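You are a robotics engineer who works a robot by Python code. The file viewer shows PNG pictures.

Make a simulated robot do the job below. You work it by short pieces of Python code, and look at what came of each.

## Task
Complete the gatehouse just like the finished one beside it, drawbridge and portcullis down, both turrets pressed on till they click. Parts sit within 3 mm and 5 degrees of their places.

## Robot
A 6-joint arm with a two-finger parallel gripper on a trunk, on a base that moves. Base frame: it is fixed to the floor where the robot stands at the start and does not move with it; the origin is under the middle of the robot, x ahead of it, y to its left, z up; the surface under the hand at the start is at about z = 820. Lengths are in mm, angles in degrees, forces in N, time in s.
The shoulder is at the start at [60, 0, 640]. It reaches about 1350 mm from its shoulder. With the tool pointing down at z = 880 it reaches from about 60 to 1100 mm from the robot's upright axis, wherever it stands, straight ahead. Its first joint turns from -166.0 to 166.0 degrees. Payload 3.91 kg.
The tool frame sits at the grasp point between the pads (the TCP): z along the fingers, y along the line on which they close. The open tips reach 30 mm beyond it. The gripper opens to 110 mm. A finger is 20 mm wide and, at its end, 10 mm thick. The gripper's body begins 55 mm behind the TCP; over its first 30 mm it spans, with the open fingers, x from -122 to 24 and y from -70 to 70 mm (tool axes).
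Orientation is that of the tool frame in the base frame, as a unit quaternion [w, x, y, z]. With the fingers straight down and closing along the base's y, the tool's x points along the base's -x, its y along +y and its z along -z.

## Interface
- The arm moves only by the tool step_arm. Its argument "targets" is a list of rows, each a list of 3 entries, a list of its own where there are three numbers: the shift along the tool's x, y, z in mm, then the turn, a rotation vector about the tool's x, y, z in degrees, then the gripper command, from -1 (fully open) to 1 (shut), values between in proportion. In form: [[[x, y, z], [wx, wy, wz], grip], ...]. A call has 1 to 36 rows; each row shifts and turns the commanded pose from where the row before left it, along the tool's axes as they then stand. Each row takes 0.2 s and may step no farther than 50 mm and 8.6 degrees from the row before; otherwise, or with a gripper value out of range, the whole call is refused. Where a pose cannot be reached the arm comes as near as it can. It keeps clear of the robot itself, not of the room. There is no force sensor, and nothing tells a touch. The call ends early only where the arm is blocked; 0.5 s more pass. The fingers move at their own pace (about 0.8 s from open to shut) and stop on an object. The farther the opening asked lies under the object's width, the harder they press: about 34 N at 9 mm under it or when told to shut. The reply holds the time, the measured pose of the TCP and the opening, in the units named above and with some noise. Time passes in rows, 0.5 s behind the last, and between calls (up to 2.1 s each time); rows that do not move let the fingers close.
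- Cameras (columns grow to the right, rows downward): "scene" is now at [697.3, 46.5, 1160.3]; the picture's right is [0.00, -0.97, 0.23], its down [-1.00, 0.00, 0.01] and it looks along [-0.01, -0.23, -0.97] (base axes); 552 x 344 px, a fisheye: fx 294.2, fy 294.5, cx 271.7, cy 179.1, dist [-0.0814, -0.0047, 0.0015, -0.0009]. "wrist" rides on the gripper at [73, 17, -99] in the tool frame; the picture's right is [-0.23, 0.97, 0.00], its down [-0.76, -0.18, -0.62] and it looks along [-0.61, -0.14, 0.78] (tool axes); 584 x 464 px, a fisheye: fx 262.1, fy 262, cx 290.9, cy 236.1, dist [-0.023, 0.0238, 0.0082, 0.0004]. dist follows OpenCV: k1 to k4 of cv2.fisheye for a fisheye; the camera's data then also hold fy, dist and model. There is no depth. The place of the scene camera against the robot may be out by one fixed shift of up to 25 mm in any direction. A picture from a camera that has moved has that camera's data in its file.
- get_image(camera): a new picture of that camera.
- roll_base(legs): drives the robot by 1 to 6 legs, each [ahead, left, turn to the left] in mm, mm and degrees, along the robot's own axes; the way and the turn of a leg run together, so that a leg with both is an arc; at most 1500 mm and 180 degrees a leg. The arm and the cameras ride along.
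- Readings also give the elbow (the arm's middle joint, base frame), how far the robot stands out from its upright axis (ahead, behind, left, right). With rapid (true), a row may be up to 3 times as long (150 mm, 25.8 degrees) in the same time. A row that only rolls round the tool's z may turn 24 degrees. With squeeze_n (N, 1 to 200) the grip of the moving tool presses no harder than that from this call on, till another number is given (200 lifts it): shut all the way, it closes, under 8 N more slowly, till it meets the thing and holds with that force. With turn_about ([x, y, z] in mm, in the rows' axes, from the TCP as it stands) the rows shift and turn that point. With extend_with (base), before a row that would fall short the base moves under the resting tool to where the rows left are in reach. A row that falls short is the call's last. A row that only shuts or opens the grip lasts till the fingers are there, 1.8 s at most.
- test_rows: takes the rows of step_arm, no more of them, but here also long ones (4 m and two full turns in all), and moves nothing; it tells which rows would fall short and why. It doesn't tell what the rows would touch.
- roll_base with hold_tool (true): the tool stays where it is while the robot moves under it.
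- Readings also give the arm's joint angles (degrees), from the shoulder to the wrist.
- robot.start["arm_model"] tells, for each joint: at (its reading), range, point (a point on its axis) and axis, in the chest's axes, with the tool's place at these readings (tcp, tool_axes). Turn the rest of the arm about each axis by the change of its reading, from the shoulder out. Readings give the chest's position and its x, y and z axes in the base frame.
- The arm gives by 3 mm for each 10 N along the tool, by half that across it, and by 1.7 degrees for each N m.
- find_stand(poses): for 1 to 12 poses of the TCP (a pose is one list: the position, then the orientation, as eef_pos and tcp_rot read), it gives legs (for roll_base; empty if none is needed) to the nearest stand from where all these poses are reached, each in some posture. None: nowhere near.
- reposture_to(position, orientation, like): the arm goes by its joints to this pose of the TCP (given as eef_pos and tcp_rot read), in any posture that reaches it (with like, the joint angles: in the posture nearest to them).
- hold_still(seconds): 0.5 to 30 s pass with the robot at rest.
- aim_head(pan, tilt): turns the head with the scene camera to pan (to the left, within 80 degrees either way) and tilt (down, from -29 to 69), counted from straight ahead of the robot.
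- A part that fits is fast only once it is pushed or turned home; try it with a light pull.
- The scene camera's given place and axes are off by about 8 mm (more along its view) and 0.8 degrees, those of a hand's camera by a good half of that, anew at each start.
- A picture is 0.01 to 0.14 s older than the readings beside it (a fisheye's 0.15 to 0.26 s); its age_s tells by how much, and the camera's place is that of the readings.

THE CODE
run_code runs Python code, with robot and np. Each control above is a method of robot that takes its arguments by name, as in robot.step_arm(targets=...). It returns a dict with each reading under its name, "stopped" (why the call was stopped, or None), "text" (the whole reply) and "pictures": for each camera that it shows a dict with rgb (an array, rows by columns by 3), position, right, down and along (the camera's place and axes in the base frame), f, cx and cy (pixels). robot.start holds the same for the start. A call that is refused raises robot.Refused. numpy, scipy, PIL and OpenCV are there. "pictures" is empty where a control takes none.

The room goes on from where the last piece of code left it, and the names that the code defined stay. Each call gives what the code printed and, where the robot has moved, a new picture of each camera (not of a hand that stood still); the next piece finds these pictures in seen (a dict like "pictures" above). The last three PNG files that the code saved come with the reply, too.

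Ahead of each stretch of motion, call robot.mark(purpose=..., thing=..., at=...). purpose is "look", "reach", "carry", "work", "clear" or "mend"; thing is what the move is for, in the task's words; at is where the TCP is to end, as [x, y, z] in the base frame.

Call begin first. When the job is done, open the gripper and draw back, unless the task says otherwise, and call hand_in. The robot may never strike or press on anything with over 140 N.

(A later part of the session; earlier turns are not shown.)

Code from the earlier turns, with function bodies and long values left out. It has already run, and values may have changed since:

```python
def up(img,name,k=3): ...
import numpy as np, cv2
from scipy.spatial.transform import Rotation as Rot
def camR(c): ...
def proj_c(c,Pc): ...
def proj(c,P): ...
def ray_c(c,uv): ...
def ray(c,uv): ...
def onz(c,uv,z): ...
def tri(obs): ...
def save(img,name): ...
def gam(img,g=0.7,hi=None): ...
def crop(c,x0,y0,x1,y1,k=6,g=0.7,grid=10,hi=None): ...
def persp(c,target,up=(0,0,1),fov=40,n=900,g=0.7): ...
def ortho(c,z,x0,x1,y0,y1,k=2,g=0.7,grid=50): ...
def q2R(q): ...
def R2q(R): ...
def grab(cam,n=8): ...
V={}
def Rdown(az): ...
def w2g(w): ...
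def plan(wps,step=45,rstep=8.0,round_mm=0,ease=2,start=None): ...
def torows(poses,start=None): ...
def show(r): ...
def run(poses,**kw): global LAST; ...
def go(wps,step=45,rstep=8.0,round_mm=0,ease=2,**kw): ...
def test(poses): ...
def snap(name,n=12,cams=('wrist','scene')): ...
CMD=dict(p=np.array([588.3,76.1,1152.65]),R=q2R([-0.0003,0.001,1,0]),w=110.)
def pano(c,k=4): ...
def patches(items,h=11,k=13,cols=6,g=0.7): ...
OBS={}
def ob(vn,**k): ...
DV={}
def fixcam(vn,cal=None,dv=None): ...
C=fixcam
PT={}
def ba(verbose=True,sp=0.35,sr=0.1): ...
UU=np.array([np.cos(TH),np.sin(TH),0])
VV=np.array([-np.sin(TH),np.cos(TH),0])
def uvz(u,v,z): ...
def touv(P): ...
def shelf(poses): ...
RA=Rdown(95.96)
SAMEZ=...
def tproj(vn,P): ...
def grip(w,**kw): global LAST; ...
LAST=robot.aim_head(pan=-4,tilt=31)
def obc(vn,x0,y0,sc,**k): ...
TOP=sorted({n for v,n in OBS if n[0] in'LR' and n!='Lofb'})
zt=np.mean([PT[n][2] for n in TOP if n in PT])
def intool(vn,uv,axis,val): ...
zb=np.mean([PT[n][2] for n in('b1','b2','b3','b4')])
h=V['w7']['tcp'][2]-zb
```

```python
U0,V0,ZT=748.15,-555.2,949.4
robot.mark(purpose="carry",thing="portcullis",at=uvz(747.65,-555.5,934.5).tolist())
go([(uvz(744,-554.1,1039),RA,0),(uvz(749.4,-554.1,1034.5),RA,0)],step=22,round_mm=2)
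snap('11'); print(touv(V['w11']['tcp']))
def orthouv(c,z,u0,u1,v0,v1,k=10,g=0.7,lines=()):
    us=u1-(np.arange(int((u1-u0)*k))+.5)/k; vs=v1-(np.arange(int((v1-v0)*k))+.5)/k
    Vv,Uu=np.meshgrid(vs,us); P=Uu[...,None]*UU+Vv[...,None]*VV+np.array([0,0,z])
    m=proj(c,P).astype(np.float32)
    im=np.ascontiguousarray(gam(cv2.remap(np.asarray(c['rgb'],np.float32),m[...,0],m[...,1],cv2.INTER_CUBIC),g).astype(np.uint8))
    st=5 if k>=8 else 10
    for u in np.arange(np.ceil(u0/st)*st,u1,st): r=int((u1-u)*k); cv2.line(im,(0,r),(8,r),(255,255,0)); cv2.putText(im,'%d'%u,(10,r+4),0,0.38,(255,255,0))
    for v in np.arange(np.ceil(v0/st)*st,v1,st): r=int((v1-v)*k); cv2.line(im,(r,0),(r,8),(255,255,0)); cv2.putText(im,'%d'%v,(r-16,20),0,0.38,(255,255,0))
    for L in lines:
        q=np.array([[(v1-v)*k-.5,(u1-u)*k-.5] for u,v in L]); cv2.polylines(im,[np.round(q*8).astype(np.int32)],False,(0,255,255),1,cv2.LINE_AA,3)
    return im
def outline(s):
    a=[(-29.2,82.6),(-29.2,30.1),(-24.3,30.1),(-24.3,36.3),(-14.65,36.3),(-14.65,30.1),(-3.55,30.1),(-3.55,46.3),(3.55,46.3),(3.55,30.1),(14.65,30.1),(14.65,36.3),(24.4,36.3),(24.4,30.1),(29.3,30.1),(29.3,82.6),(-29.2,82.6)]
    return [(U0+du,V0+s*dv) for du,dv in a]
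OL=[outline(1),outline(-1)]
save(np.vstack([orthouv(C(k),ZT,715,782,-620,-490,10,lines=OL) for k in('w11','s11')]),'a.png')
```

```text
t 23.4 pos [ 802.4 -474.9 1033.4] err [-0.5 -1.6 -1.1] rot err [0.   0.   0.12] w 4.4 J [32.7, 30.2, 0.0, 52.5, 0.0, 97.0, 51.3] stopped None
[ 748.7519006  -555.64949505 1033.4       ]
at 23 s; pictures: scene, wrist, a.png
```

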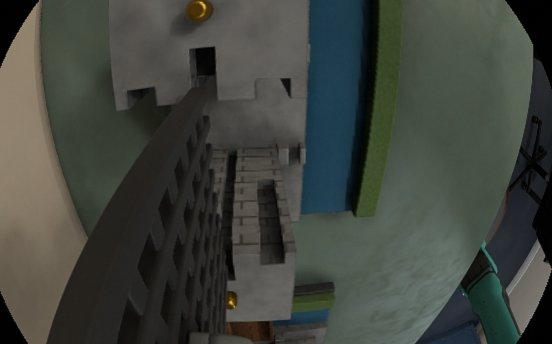

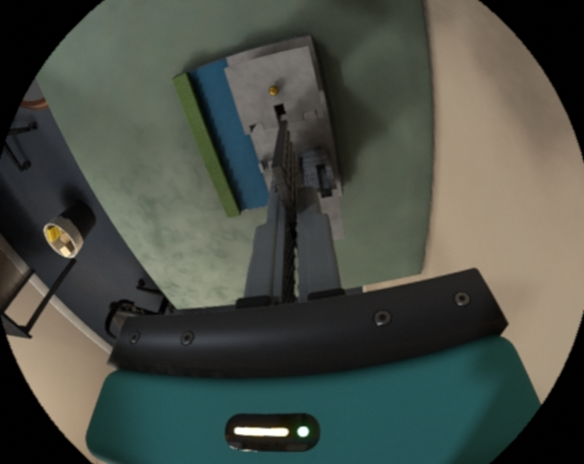

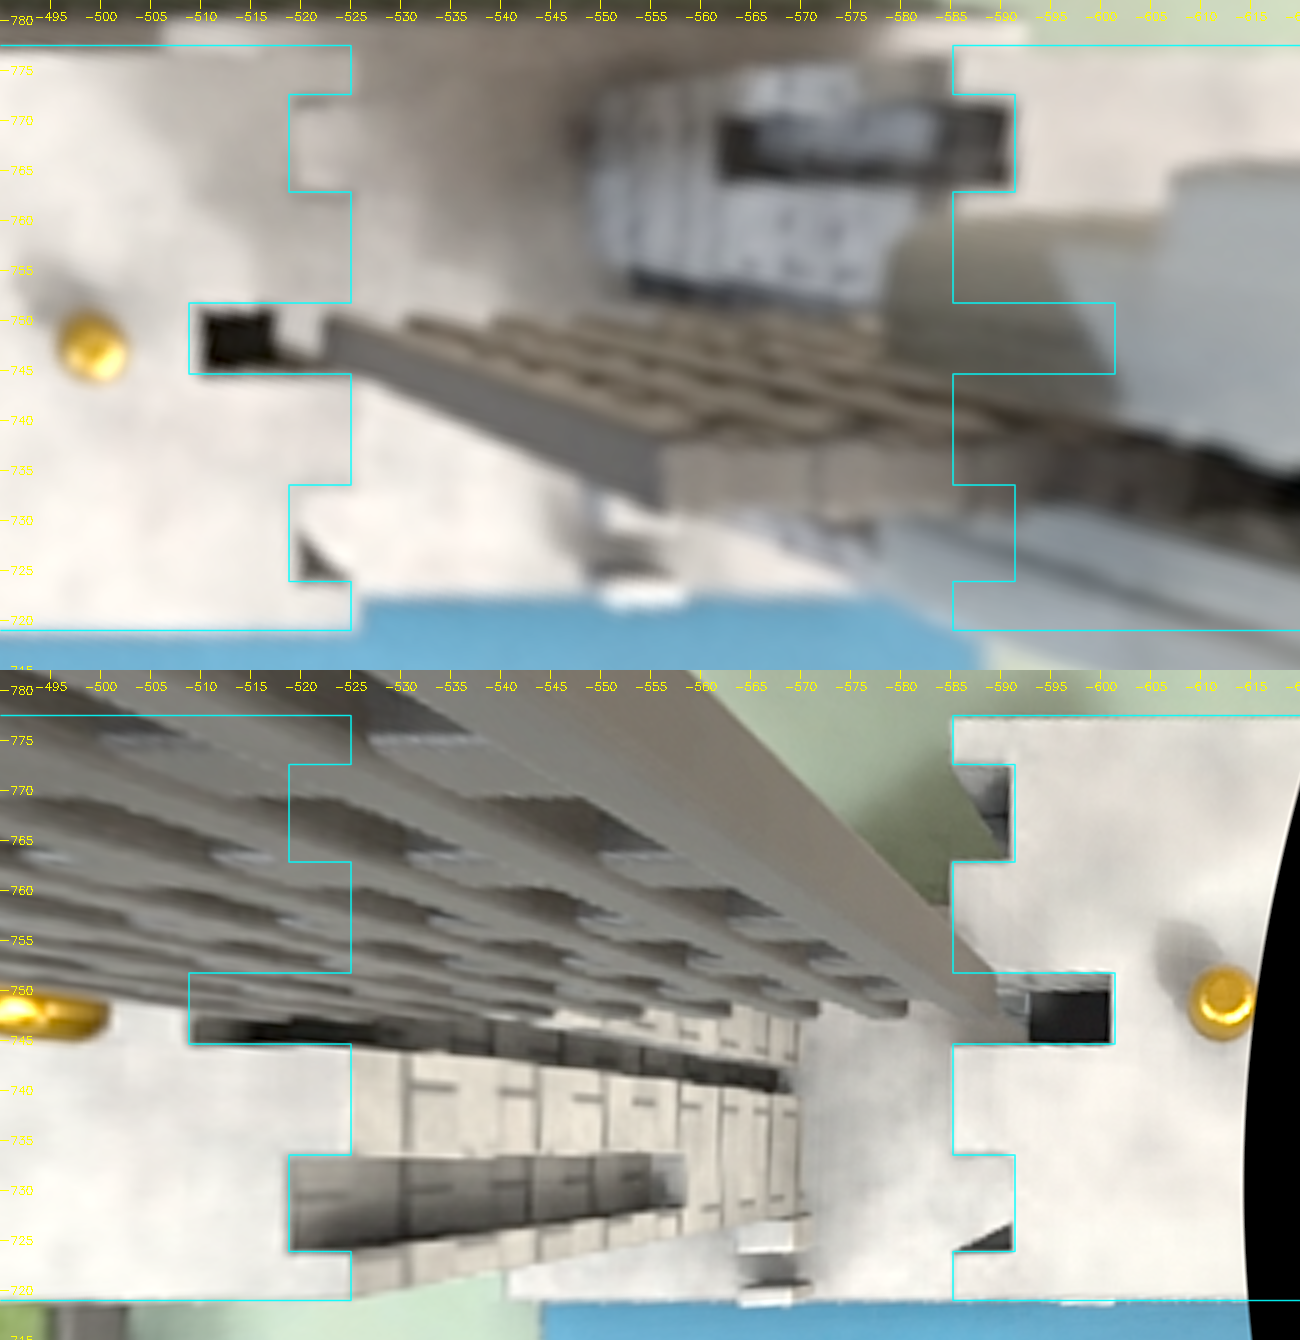

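```python
def cuv(): return touv(CMD['p'])
def muv(): return touv(np.array(LAST['eef_pos']))
c0=cuv()
go([(uvz(c0[0]-0.8,c0[1]+0.7,c0[2]-0.8),RA,0),(uvz(c0[0]-0.8,c0[1]+0.7,c0[2]-8),RA,0)],step=3.5,ease=0)
snap('12'); print(muv(),cuv())
save(np.vstack([orthouv(C(k),ZT,730,767,-620,-490,10,lines=OL) for k in('w12','s12')]),'a.png')
save(np.hstack([crop(V['w12'],255,90,315,200,8),crop(V['s12'],165,30,245,140,8)]),'b.png')
```

```text
t 24.4 pos [ 800.8 -473.1 1025.1] err [-1.2 -0.4 -1.4] rot err [0.08 0.09 0.12] w 4.4 J [32.6, 29.7, 0.0, 54.1, 0.0, 96.0, 51.3] stopped None
[ 747.34745063 -553.69309011 1025.1       ] [ 748.6 -553.4 1026.5]
at 24 s; pictures: scene, wrist, a.png, b.png
```

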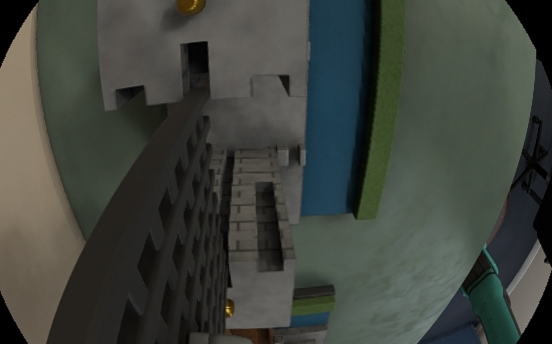

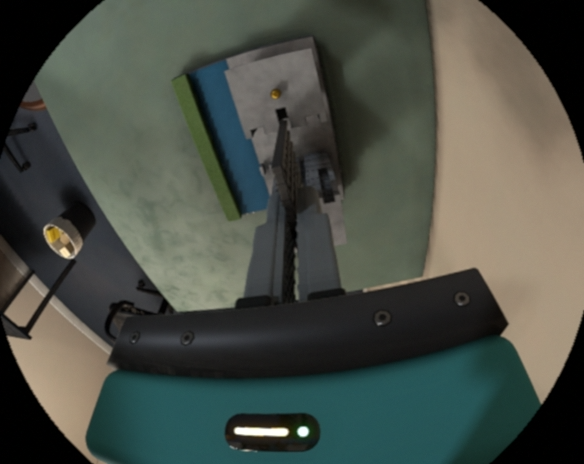

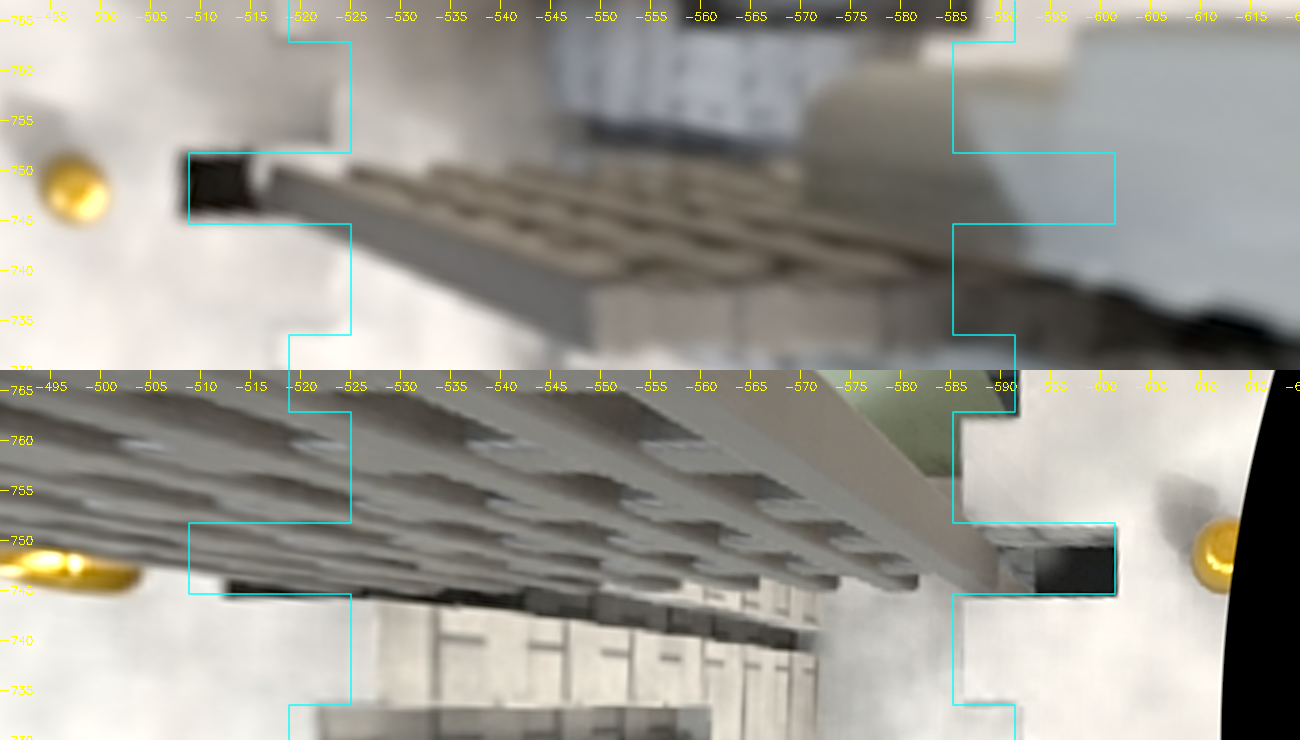

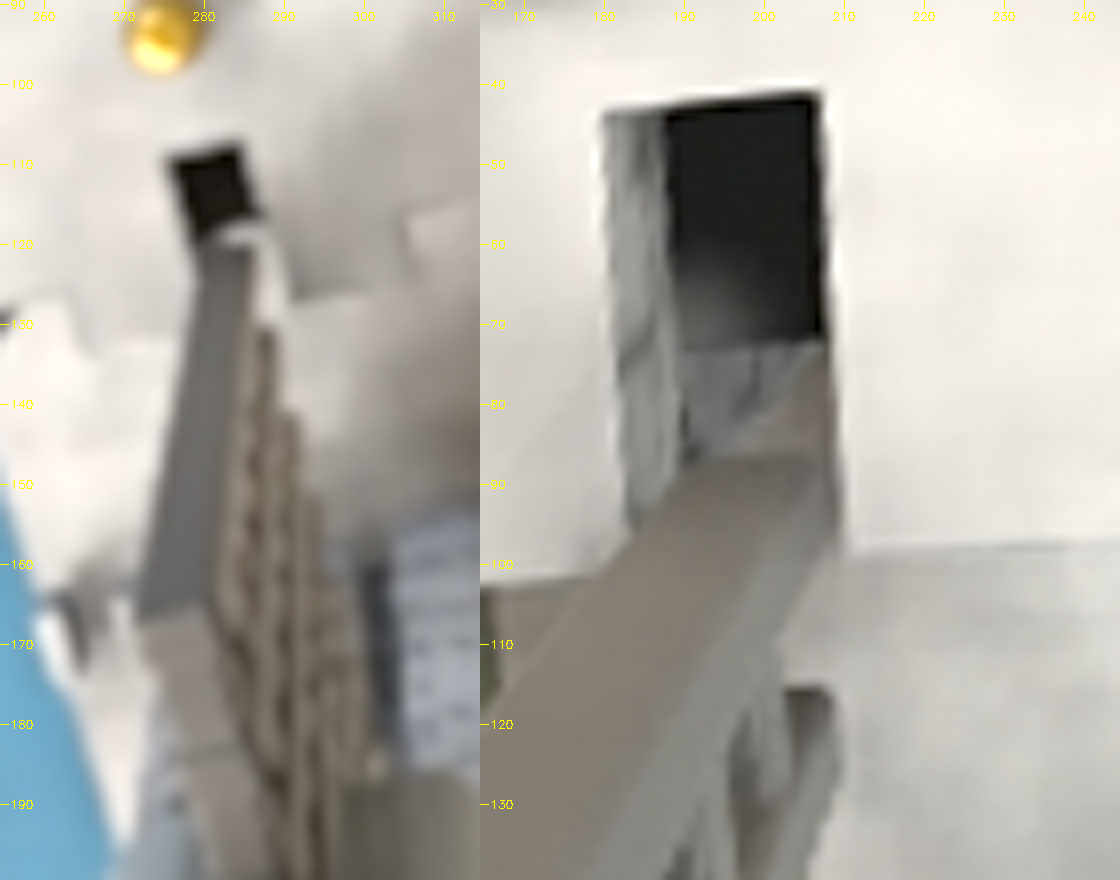

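```python
def shift(a,b,box):
    x0,y0,x1,y1=box
    A=np.asarray(a,np.float32)[y0:y1,x0:x1].mean(2); B=np.asarray(b,np.float32)[y0:y1,x0:x1].mean(2)
    M=np.eye(2,3,dtype=np.float32)
    cc,M=cv2.findTransformECC(A,B,M,cv2.MOTION_TRANSLATION,(3,100,1e-6),None,1); return np.round(M[:,2],2),round(cc,3)
print('w8-w9',shift(V['w8']['rgb'],V['w9']['rgb'],(350,125,470,260)))
print('w2-w3',shift(V['w2']['rgb'],V['w3']['rgb'],(240,20,450,160)))
print('w3-w4',shift(V['w3']['rgb'],V['w4']['rgb'],(240,20,450,160)))
print('w12-seen',shift(V['w12']['rgb'],seen['wrist']['rgb'],(170,30,350,115)),seen['wrist']['position'],V['w12']['position'],seen['wrist'].get('age_s'),V['w12']['age_s'])
print('s12-seen',shift(V['s12']['rgb'],seen['scene']['rgb'],(240,150,400,320)),seen['scene']['position'],V['s12']['position'])
a=grab('wrist',4); b=grab('scene',4)
print('w12-now',shift(V['w12']['rgb'],a['rgb'],(170,30,350,115)),a['position'],a['age_s'])
print('s12-now',shift(V['s12']['rgb'],b['rgb'],(240,150,400,320)),b['position'])
print('move reply',LAST['pictures'].keys())
for k in V:
    if k[0]=='w': c=V[k]; print(k,np.round(c['Rt'].T@(c['position']-c['tcp']),2),np.round(Rot.from_matrix(c['Rt'].T@camR(c)).as_rotvec(degrees=True),2),c['sd'][0].round(2))
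```

```text
w8-w9 (array([-0.19,  0.83], dtype=float32), 0.995)
w2-w3 (array([1.16, 0.81], dtype=float32), 0.997)
w3-w4 (array([0.02, 0.04], dtype=float32), 1.0)
w12-seen (array([-0., -0.], dtype=float32), 1.0) [ 810.5 -397.3 1124. ] [ 810.5 -397.3 1124. ] 0.18 0.18
s12-seen (array([0., 0.], dtype=float32), 1.0) [ 797.3 -516.5 1035.8] [ 797.3 -516.5 1035.8]
w12-now (array([-0., -0.], dtype=float32), 1.0) [ 810.5 -397.3 1124. ] 0.18
s12-now (array([-0., -0.], dtype=float32), 1.0) [ 797.3 -516.5 1035.8]
move reply dict_keys([])
w0 [ 72.13  17.06 -99.1 ] [-27.48 -34.45  98.66] [0. 0. 0.]
w1 [ 72.23  17.16 -98.96] [-27.52 -34.51  98.65] [0. 0. 0.]
w2 [ 72.81  16.28 -98.52] [-27.24 -34.4   98.69] [0. 0. 0.]
w3 [ 72.97  16.47 -98.42] [-27.28 -34.57  98.64] [0. 0. 0.]
w4 [ 72.97  16.47 -98.42] [-27.28 -34.56  98.64] [0. 0. 0.]
w5 [ 73.32  17.49 -97.97] [-27.51 -34.52  98.79] [0. 0. 0.]
w6 [ 73.67  17.4  -97.8 ] [-27.37 -34.55  98.68] [0. 0. 0.]
w7 [ 72.7   16.94 -96.99] [-27.37 -34.66  98.7 ] [0. 0. 0.]
w8 [ 72.76  16.5  -98.4 ] [-27.25 -34.53  98.83] [0. 0. 0.]
w9 [ 72.67  16.39 -98.4 ] [-27.24 -34.51  98.84] [0. 0. 0.]
w10 [ 73.51  17.18 -99.2 ] [-27.45 -34.48  98.72] [0. 0. 0.]
w11 [ 72.82  16.9  -99.3 ] [-27.3  -34.58  98.75] [0. 0. 0.]
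w12 [ 74.49  17.54 -98.81] [-27.41 -34.56  98.72] [0. 0. 0.]
at 24 s; pictures: none, as the robot has not moved
```

```python
def settle(name,n=12):
    global LAST
    LAST=robot.hold_still(seconds=0.5); show(LAST); snap(name,n)
settle('13')
for k in V:
    if k[0]=='w' and 's'+k[1:] in V:
        a,b=V[k],V['s'+k[1:]]; Ra=camR(a)
        print(k,b['head'],np.round(Ra.T@(b['position']-a['position']),2),np.round(Rot.from_matrix(Ra.T@camR(b)).as_rotvec(degrees=True),2),'tcp in cam',np.round(Ra.T@(a['tcp']-a['position']),2),'cmd in cam',np.round(Ra.T@(a['cmd']['p']-a['position']),2) if 'cmd' in a else '')
save(np.vstack([orthouv(C(k),ZT,730,767,-620,-490,10,lines=OL) for k in('w13','s13')]),'a.png')
save(np.hstack([crop(V['w13'],255,90,315,200,8),crop(V['s13'],165,30,245,140,8)]),'b.png')
```

```text
t 24.9 pos [ 800.7 -473.2 1025.1] err [-1.3 -0.5 -1.4] rot err [0.   0.   0.12] w 4.4 J [32.6, 29.7, 0.0, 54.1, 0.0, 95.9, 51.3] stopped None
w0 [-13.4, 0.8] [ -4.41  89.29 188.13] [-12.16 -52.78 154.04] tcp in cam [ -0.47  -3.78 123.7 ] cmd in cam 
w1 [19.9, 0.8] [ 65.73  78.98 174.8 ] [ 34.6  -60.74 159.49] tcp in cam [ -0.55  -3.74 123.65] cmd in cam 
w2 [19.9, 0.8] [ 66.47  80.   174.46] [ 34.76 -60.63 159.65] tcp in cam [  0.7   -2.69 123.55] cmd in cam [128.83  -9.96 197.14]
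w3 [-72.1, -24.9] [-59.38 198.5  158.34] [-65.5   -4.21 117.63] tcp in cam [  0.67  -2.76 123.59] cmd in cam [  0.81  -2.76 123.59]
w4 [-18.0, 19.9] [-22.99  60.6  161.72] [-22.36 -76.96 143.58] tcp in cam [  0.67  -2.76 123.59] cmd in cam [  0.81  -2.76 123.59]
w5 [-18.0, 20.0] [-23.7   60.43 161.25] [-22.39 -76.86 143.44] tcp in cam [ -0.5   -2.19 123.59] cmd in cam [ -0.24  -4.53 124.54]
w6 [-6.1, 20.0] [  1.92  52.52 163.45] [ -5.55 -80.24 145.4 ] tcp in cam [ -0.18  -1.75 123.66] cmd in cam [  0.42  -4.06 125.15]
w7 [-6.1, 20.0] [  2.34  51.94 162.16] [ -5.53 -80.3  145.26] tcp in cam [  0.18  -2.22 122.36] cmd in cam [  0.64  -4.44 124.56]
w8 [-6.1, 20.0] [  2.5   52.49 162.24] [ -5.59 -80.07 145.32] tcp in cam [  0.71  -2.78 123.45] cmd in cam [  0.79  -3.18 123.64]
w9 [-4.0, 30.9] [  2.18  36.98 142.84] [ -4.44 -94.15 137.35] tcp in cam [  0.8   -2.82 123.39] cmd in cam [  0.87  -3.23 123.44]
w10 [-4.0, 30.9] [  1.63  36.25 144.34] [ -4.57 -94.32 137.29] tcp in cam [ -0.17  -2.77 124.62] cmd in cam [  1.49  -4.22 123.21]
w11 [-4.0, 30.9] [  1.58  36.88 143.  ] [ -4.39 -94.3  137.33] tcp in cam [  0.27  -3.37 124.25] cmd in cam [  0.55  -3.98 122.36]
w12 [-4.0, 30.9] [  1.67  38.92 143.68] [ -4.42 -94.32 137.35] tcp in cam [ -0.15  -1.78 124.97] cmd in cam [  1.    -1.35 123.52]
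w13 [-4.0, 30.9] [  1.65  38.89 143.69] [ -4.42 -94.32 137.35] tcp in cam [ -0.17  -1.73 125.03] cmd in cam [  1.07  -1.39 123.51]
at 25 s; pictures: scene, wrist, a.png, b.png
```

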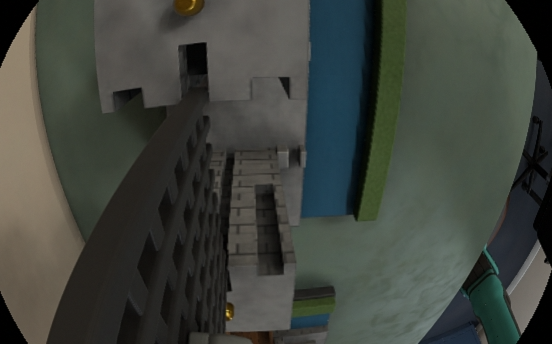

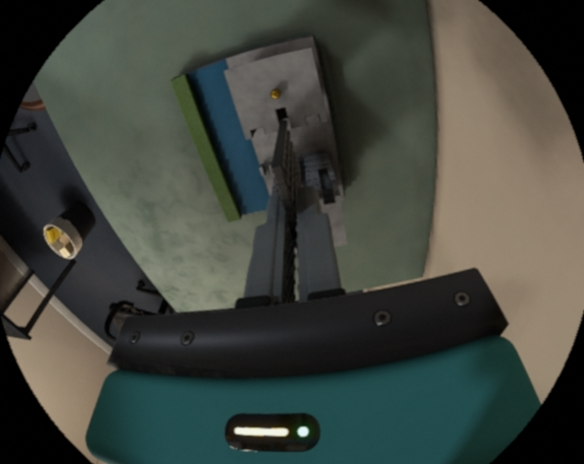

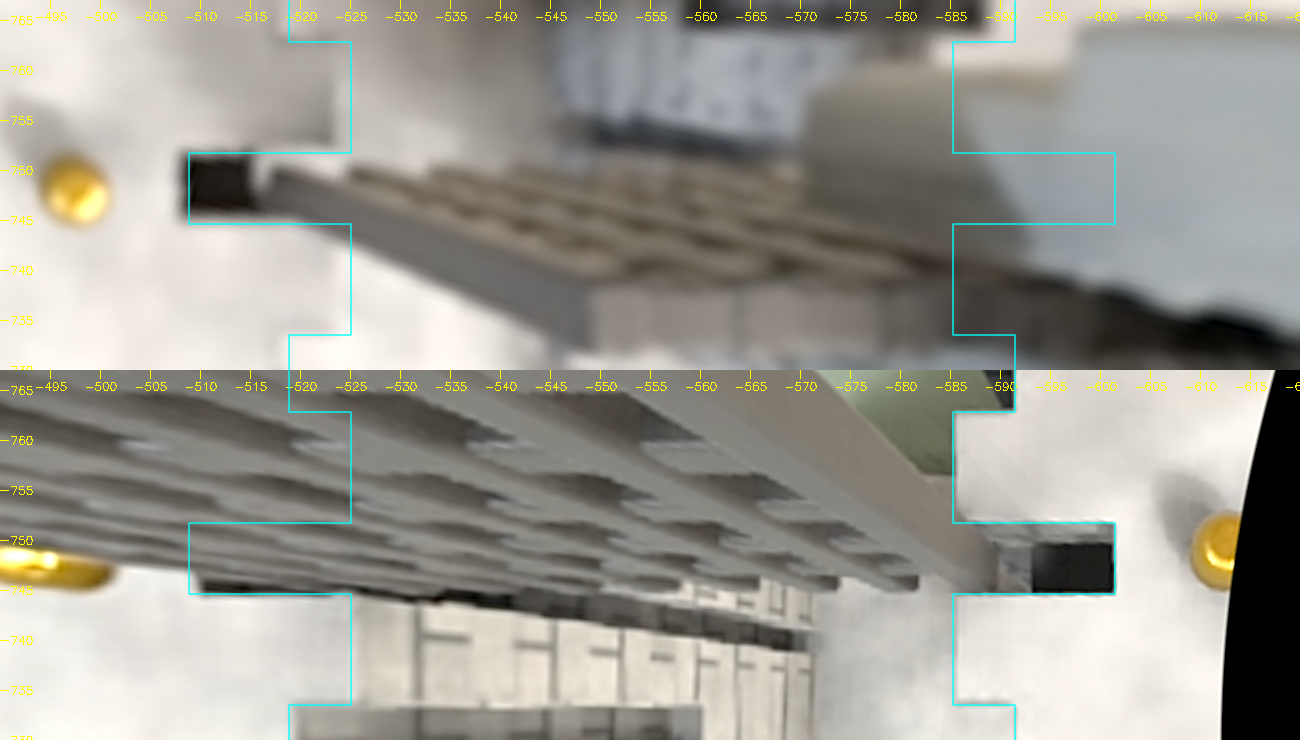

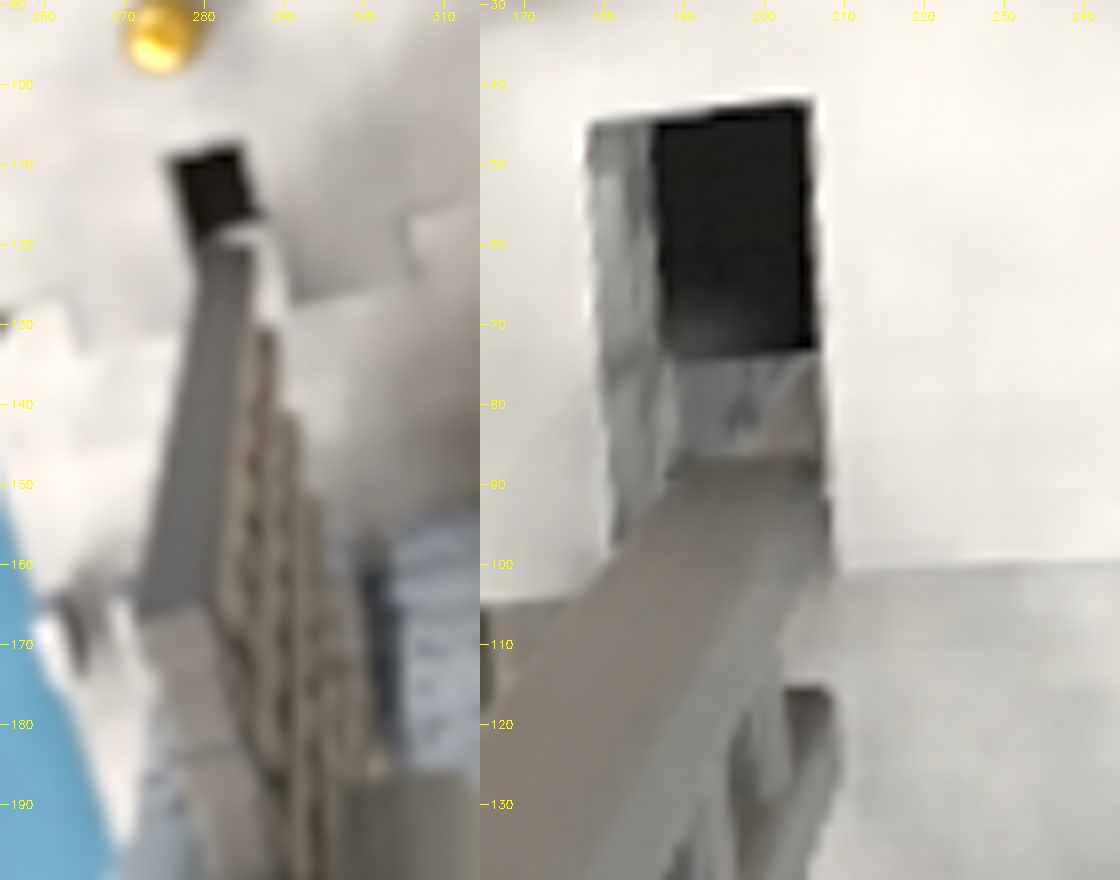

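```python
c0=cuv(); u,v=c0[0]+0.3,c0[1]-0.8
ps=plan([(uvz(u,v,c0[2]-1),RA,0),(uvz(u,v,c0[2]-12),RA,0)],step=4.5,ease=0)
st=dict(p=ps[-1][0],R=RA,w=0)
ps+=plan([(uvz(u,v,935.6),RA,0)],step=15,ease=2,start=st)
run(ps+[ps[-1]]); snap('14'); print(muv(),cuv())
save(np.hstack([crop(V['w14'],200,60,400,300,4),crop(V['s14'],100,60,340,300,4)]),'b.png')
```

```text
t 27.4 pos [ 800.8 -472.9  936.1] err [-1.6  0.5  0.5] rot err [0.   0.   0.12] w 4.4 J [32.7, 28.6, 0.0, 65.4, 0.1, 85.7, 51.2] stopped None
[ 747.36821746 -553.49417119  936.1       ] [ 748.9 -554.2  935.6]
at 27 s; pictures: scene, wrist, b.png
```

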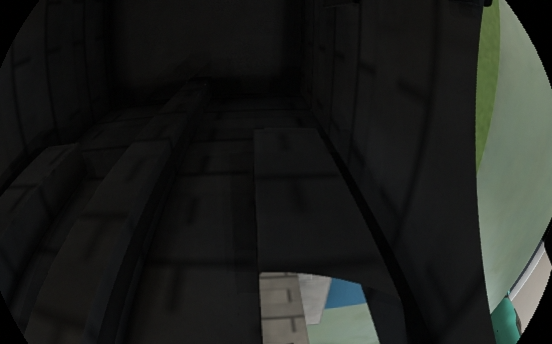

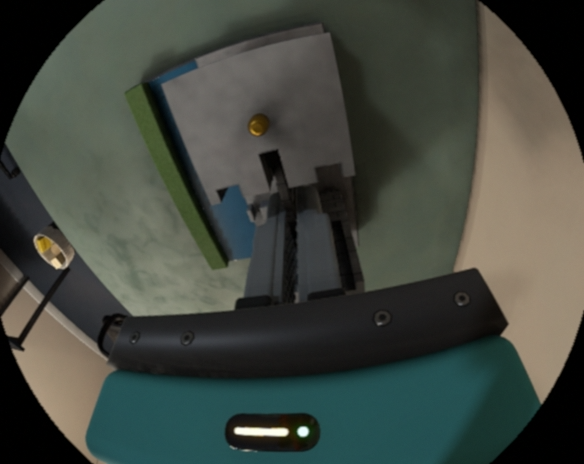

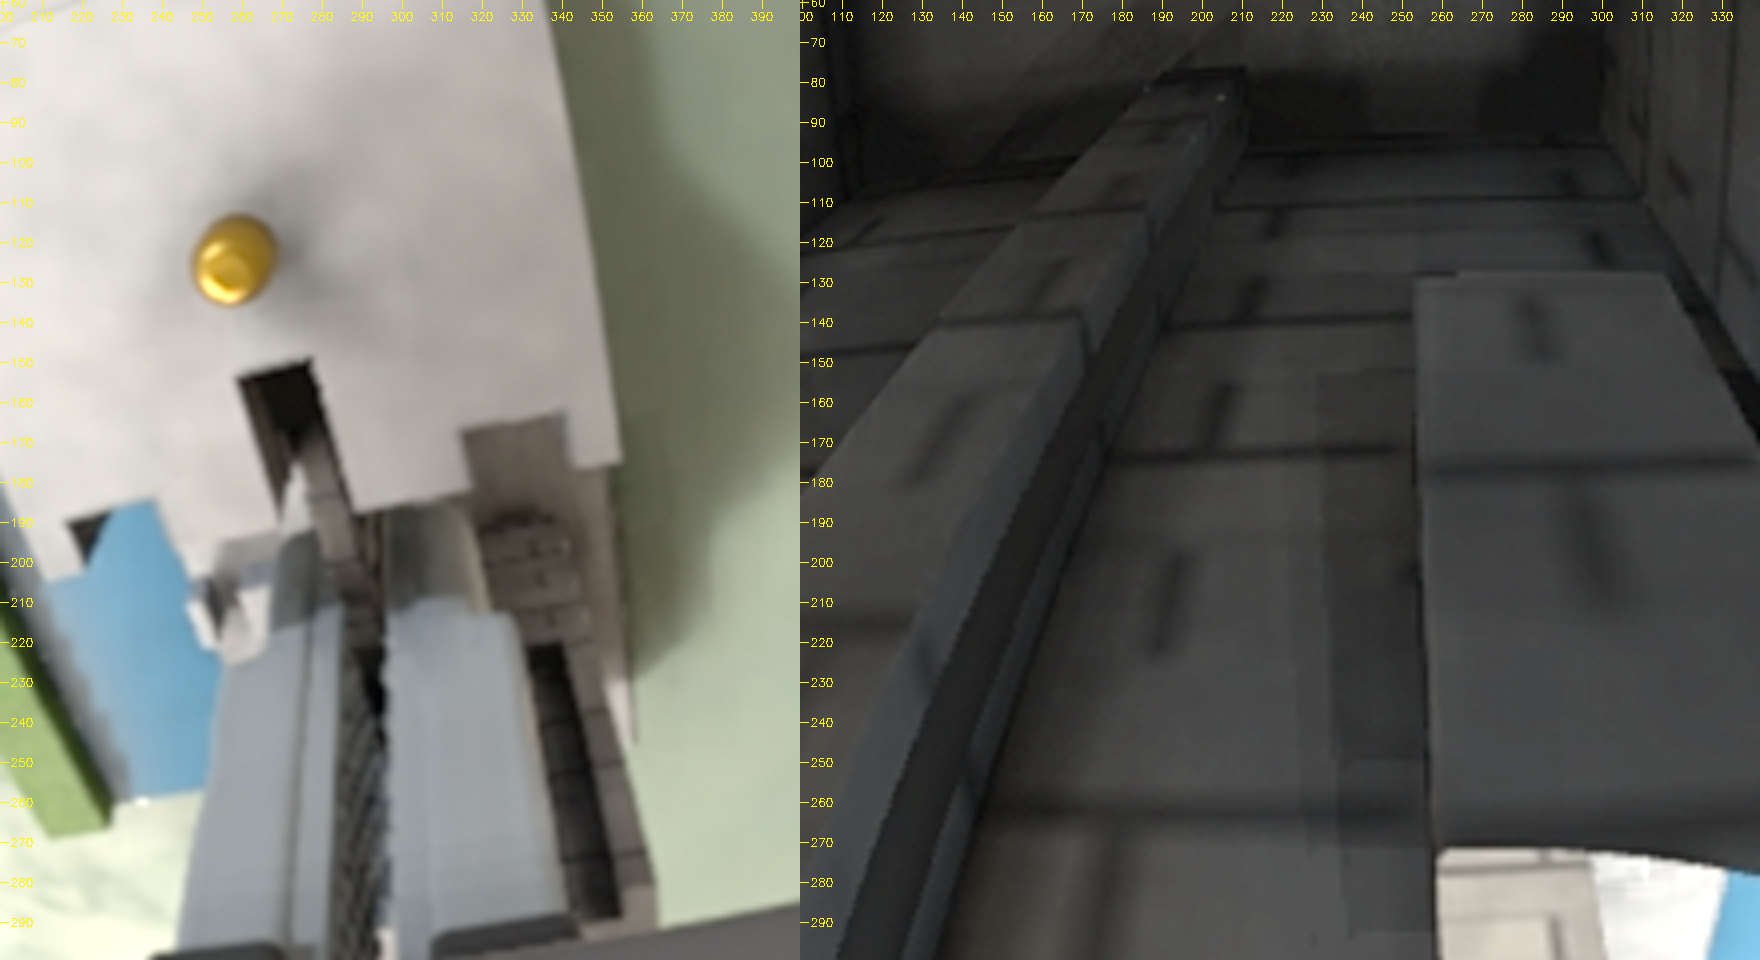

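```python
robot.mark(purpose="clear",thing="portcullis",at=uvz(720,-545,1005).tolist())
c0=cuv()
ps=[(CMD['p'],RA,14),(CMD['p'],RA,26)]
ps+=plan([(uvz(c0[0],c0[1],992),RA,32),(uvz(715,-545,1010),RA,36)],step=30,round_mm=8,start=dict(p=CMD['p'],R=RA,w=26))
print(np.round([touv(q[0]) for q in ps]).tolist())
run(ps+[ps[-1]]); snap('15')
save(np.vstack([orthouv(C(k),ZT,715,782,-640,-470,8,lines=OL) for k in('w14','w15')]),'a.png')
save(crop(V['s15'],0,0,400,344,4,grid=20),'b.png')
```

```text
[[749.0, -554.0, 936.0], [749.0, -554.0, 936.0], [749.0, -554.0, 944.0], [749.0, -554.0, 960.0], [748.0, -554.0, 983.0], [736.0, -551.0, 999.0], [722.0, -547.0, 1006.0], [715.0, -545.0, 1010.0]]
t 29.9 pos [ 766.4 -467.  1008.5] err [-1.3  0.8 -1.5] rot err [0.15 0.17 0.04] w 35.2 J [33.7, 25.5, 0.0, 62.7, 0.2, 91.7, 50.2] stopped None
at 30 s; pictures: scene, wrist, a.png, b.png
```

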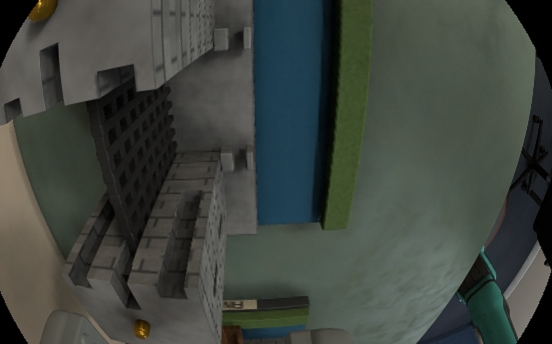

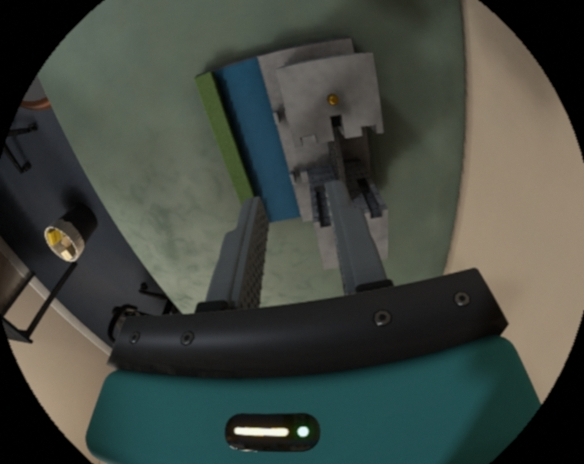

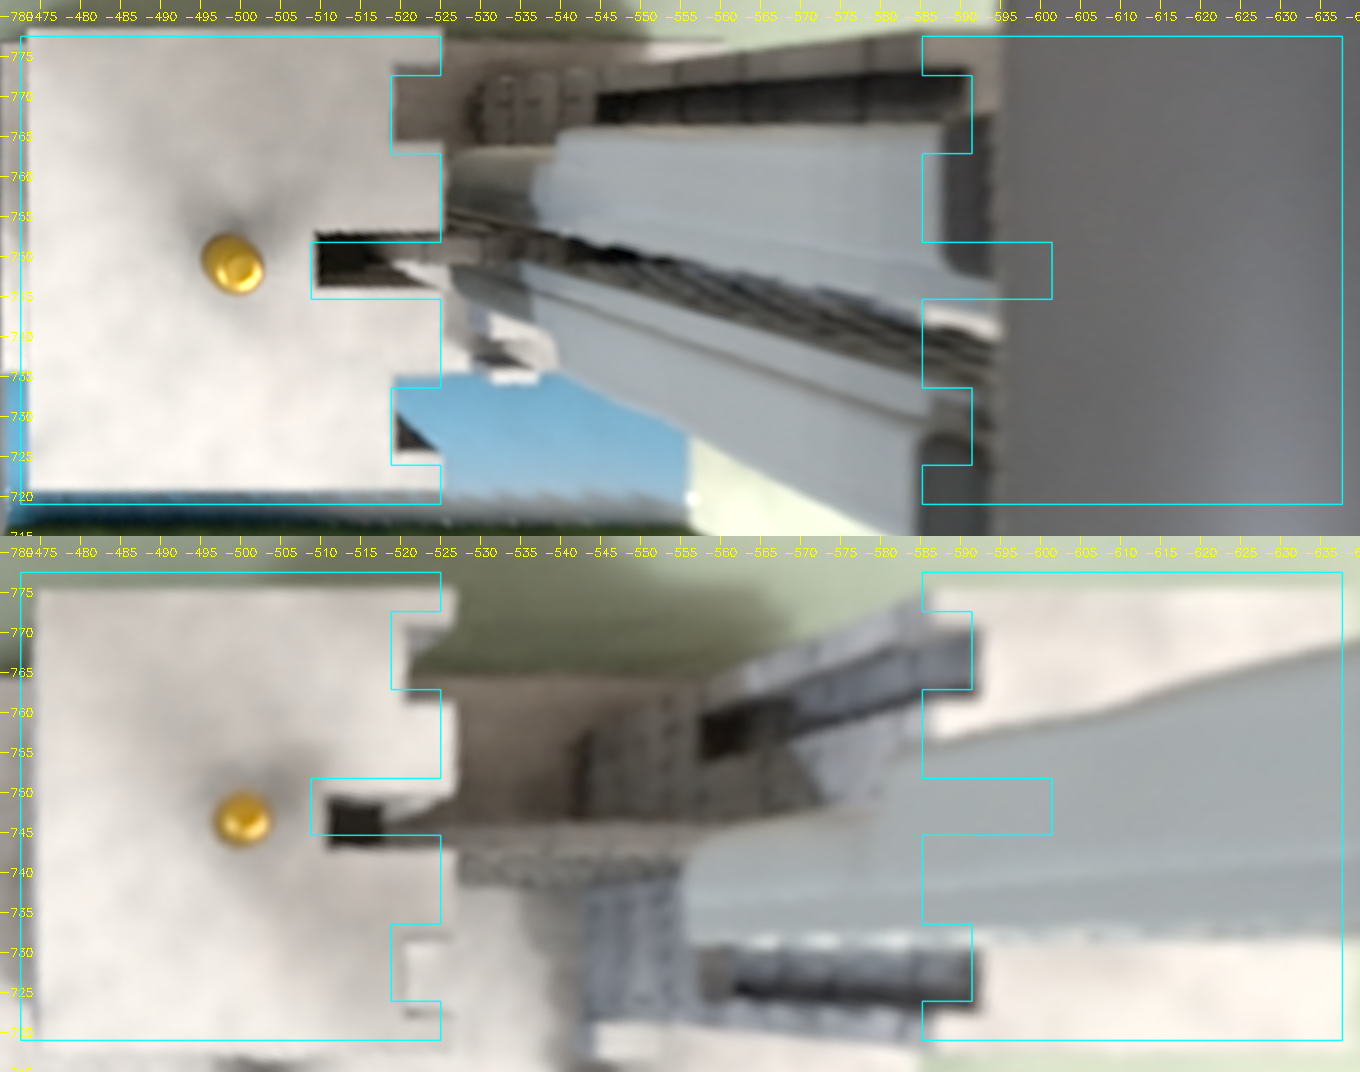

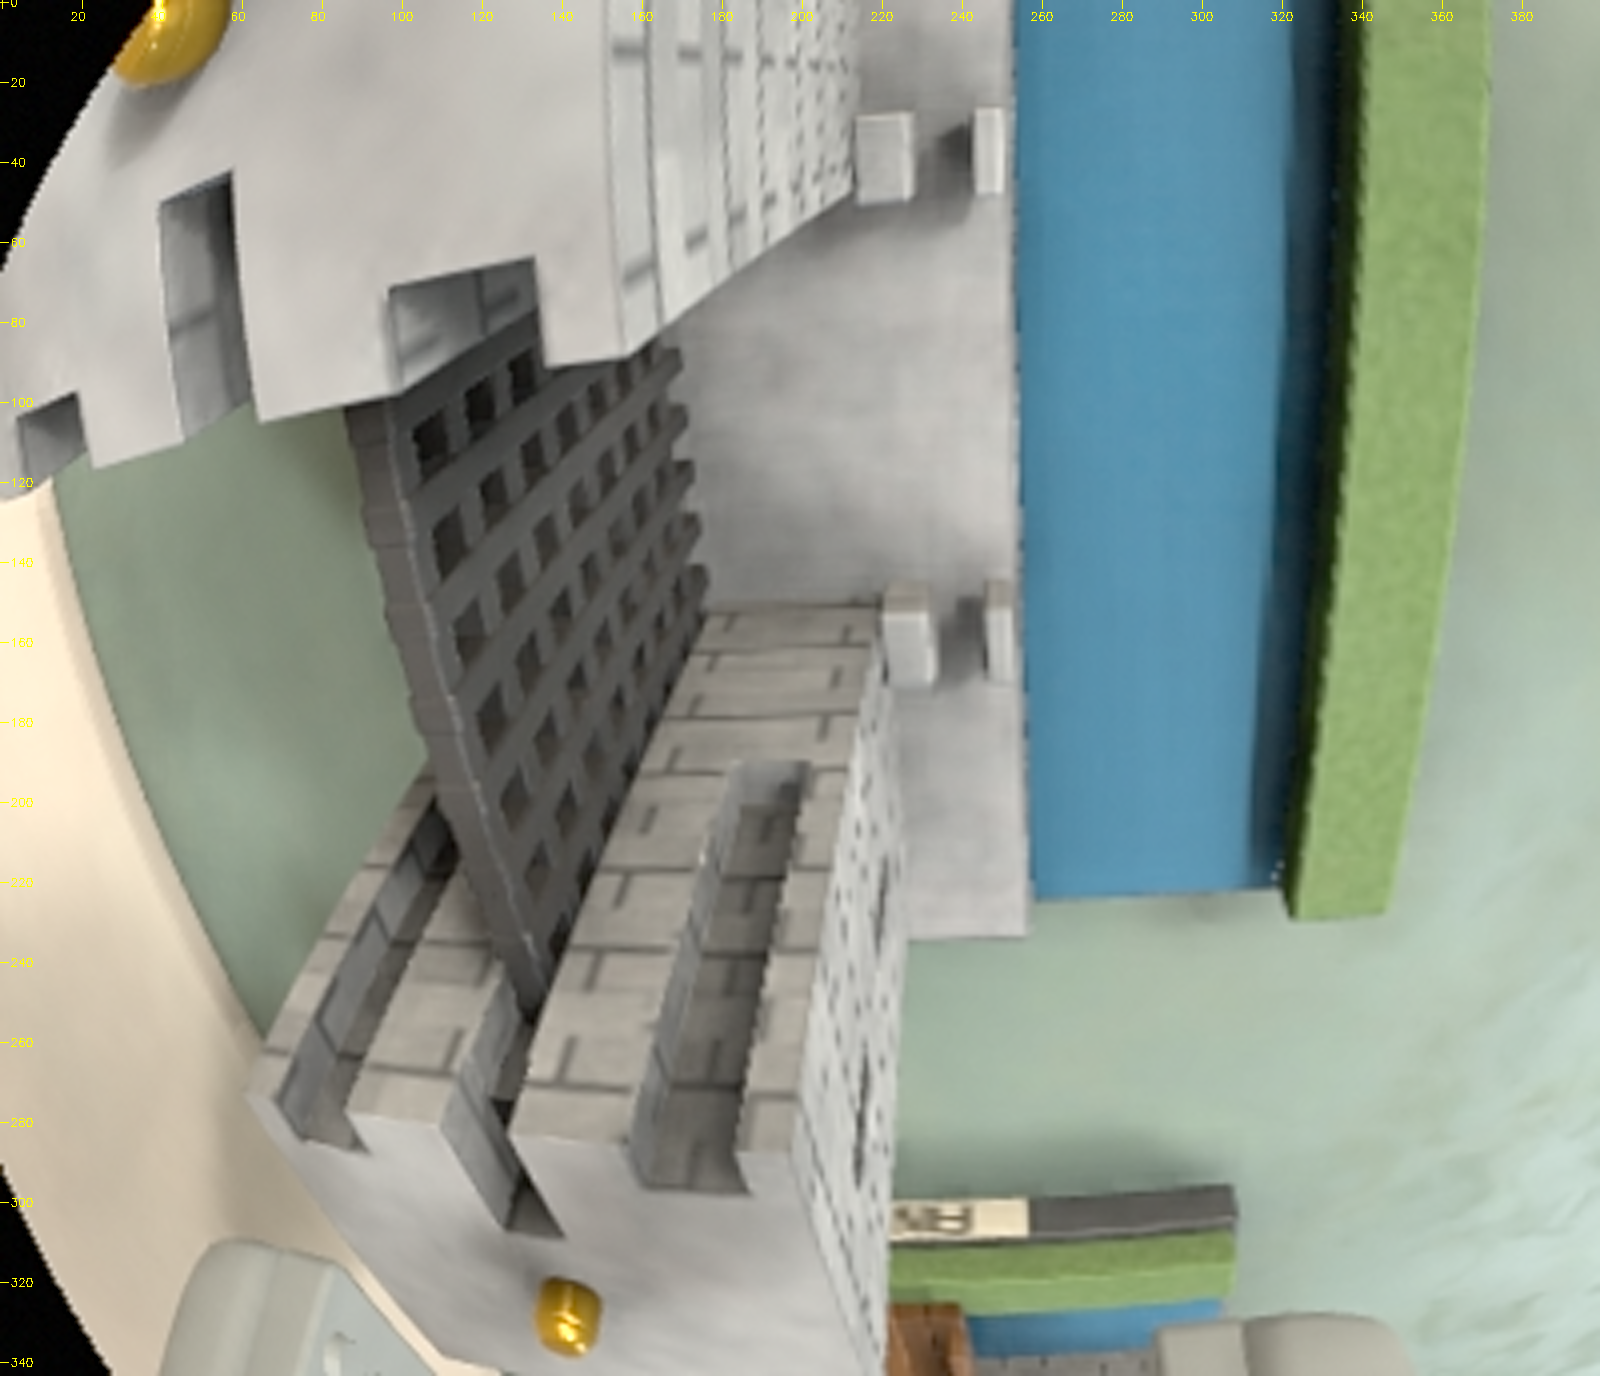

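```python
for n in('winL','winR','cRF','cRN','cLF','cLN','tur1','tur2','A1','A4','B1','B4','dbF','dbN','mtN','mtF'): print(n,np.round(touv(PT[n]),1))
zw=(PT['winL'][2]+PT['winR'][2])/2
save(np.vstack([orthouv(C(k),zw,678,718,25,140,10) for k in('s5','w6','s1')]),'a.png')
W=touv((PT['winL']+PT['winR'])/2); print(W)
robot.mark(purpose="reach",thing="winch",at=uvz(W[0],W[1],866).tolist())
ps=plan([(uvz(612,-390,1005),RA,36),(uvz(612,-110,1000),RA,36),(uvz(W[0],W[1]-15,945),RA,36),(uvz(W[0],W[1],900),RA,36)],step=48,round_mm=20,ease=2)
print(len(ps),shelf(ps),np.round([touv(q[0]) for q in ps]).tolist())
run(ps+[ps[-1]]); snap('16')
save(np.vstack([orthouv(C(k),zw,678,718,25,140,10) for k in('s16','w16')]),'b.png')
```

```text
winL [699.5 126.8 848.8]
winR [699.   37.8 848.7]
cRF [706.7  45.7 850.7]
cRN [692.   45.6 850.5]
cLF [706.7 119.5 850.6]
cLN [692.1 119.5 850.6]
tur1 [786.5 182.3 899.3]
tur2 [643.7  34.2 899.1]
A1 [729.3 162.2 895.2]
A4 [729.7 222.4 895.1]
B1 [629.8 162.  895.4]
B4 [630.  222.7 895.4]
dbF [674.9 -71.9 836.2]
dbN [598.5 -73.1 836.4]
mtN [ 688.4 -223.3 1018.2]
mtF [ 799.9 -219.  1018.3]
[699.25445824  82.31484823 848.71491773]
17 97.4 [[706.0, -532.0, 1010.0], [688.0, -505.0, 1009.0], [662.0, -465.0, 1007.0], [636.0, -425.0, 1006.0], [615.0, -384.0, 1005.0], [612.0, -337.0, 1004.0], [612.0, -289.0, 1003.0], [612.0, -241.0, 1002.0], [612.0, -193.0, 1001.0], [612.0, -145.0, 1001.0], [619.0, -99.0, 996.0], [638.0, -57.0, 984.0], [658.0, -16.0, 971.0], [679.0, 25.0, 958.0], [696.0, 63.0, 940.0], [699.0, 77.0, 915.0], [699.0, 82.0, 900.0]]
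t 34.6 pos [685.2 152.5 900.7] err [-1.7 -2.   0.7] rot err [0.15 0.17 0.04] w 35.2 J [-13.8, 5.6, 0.0, 101.5, 0.1, 72.8, 97.7] stopped None
at 35 s; pictures: scene, wrist, a.png, b.png
```

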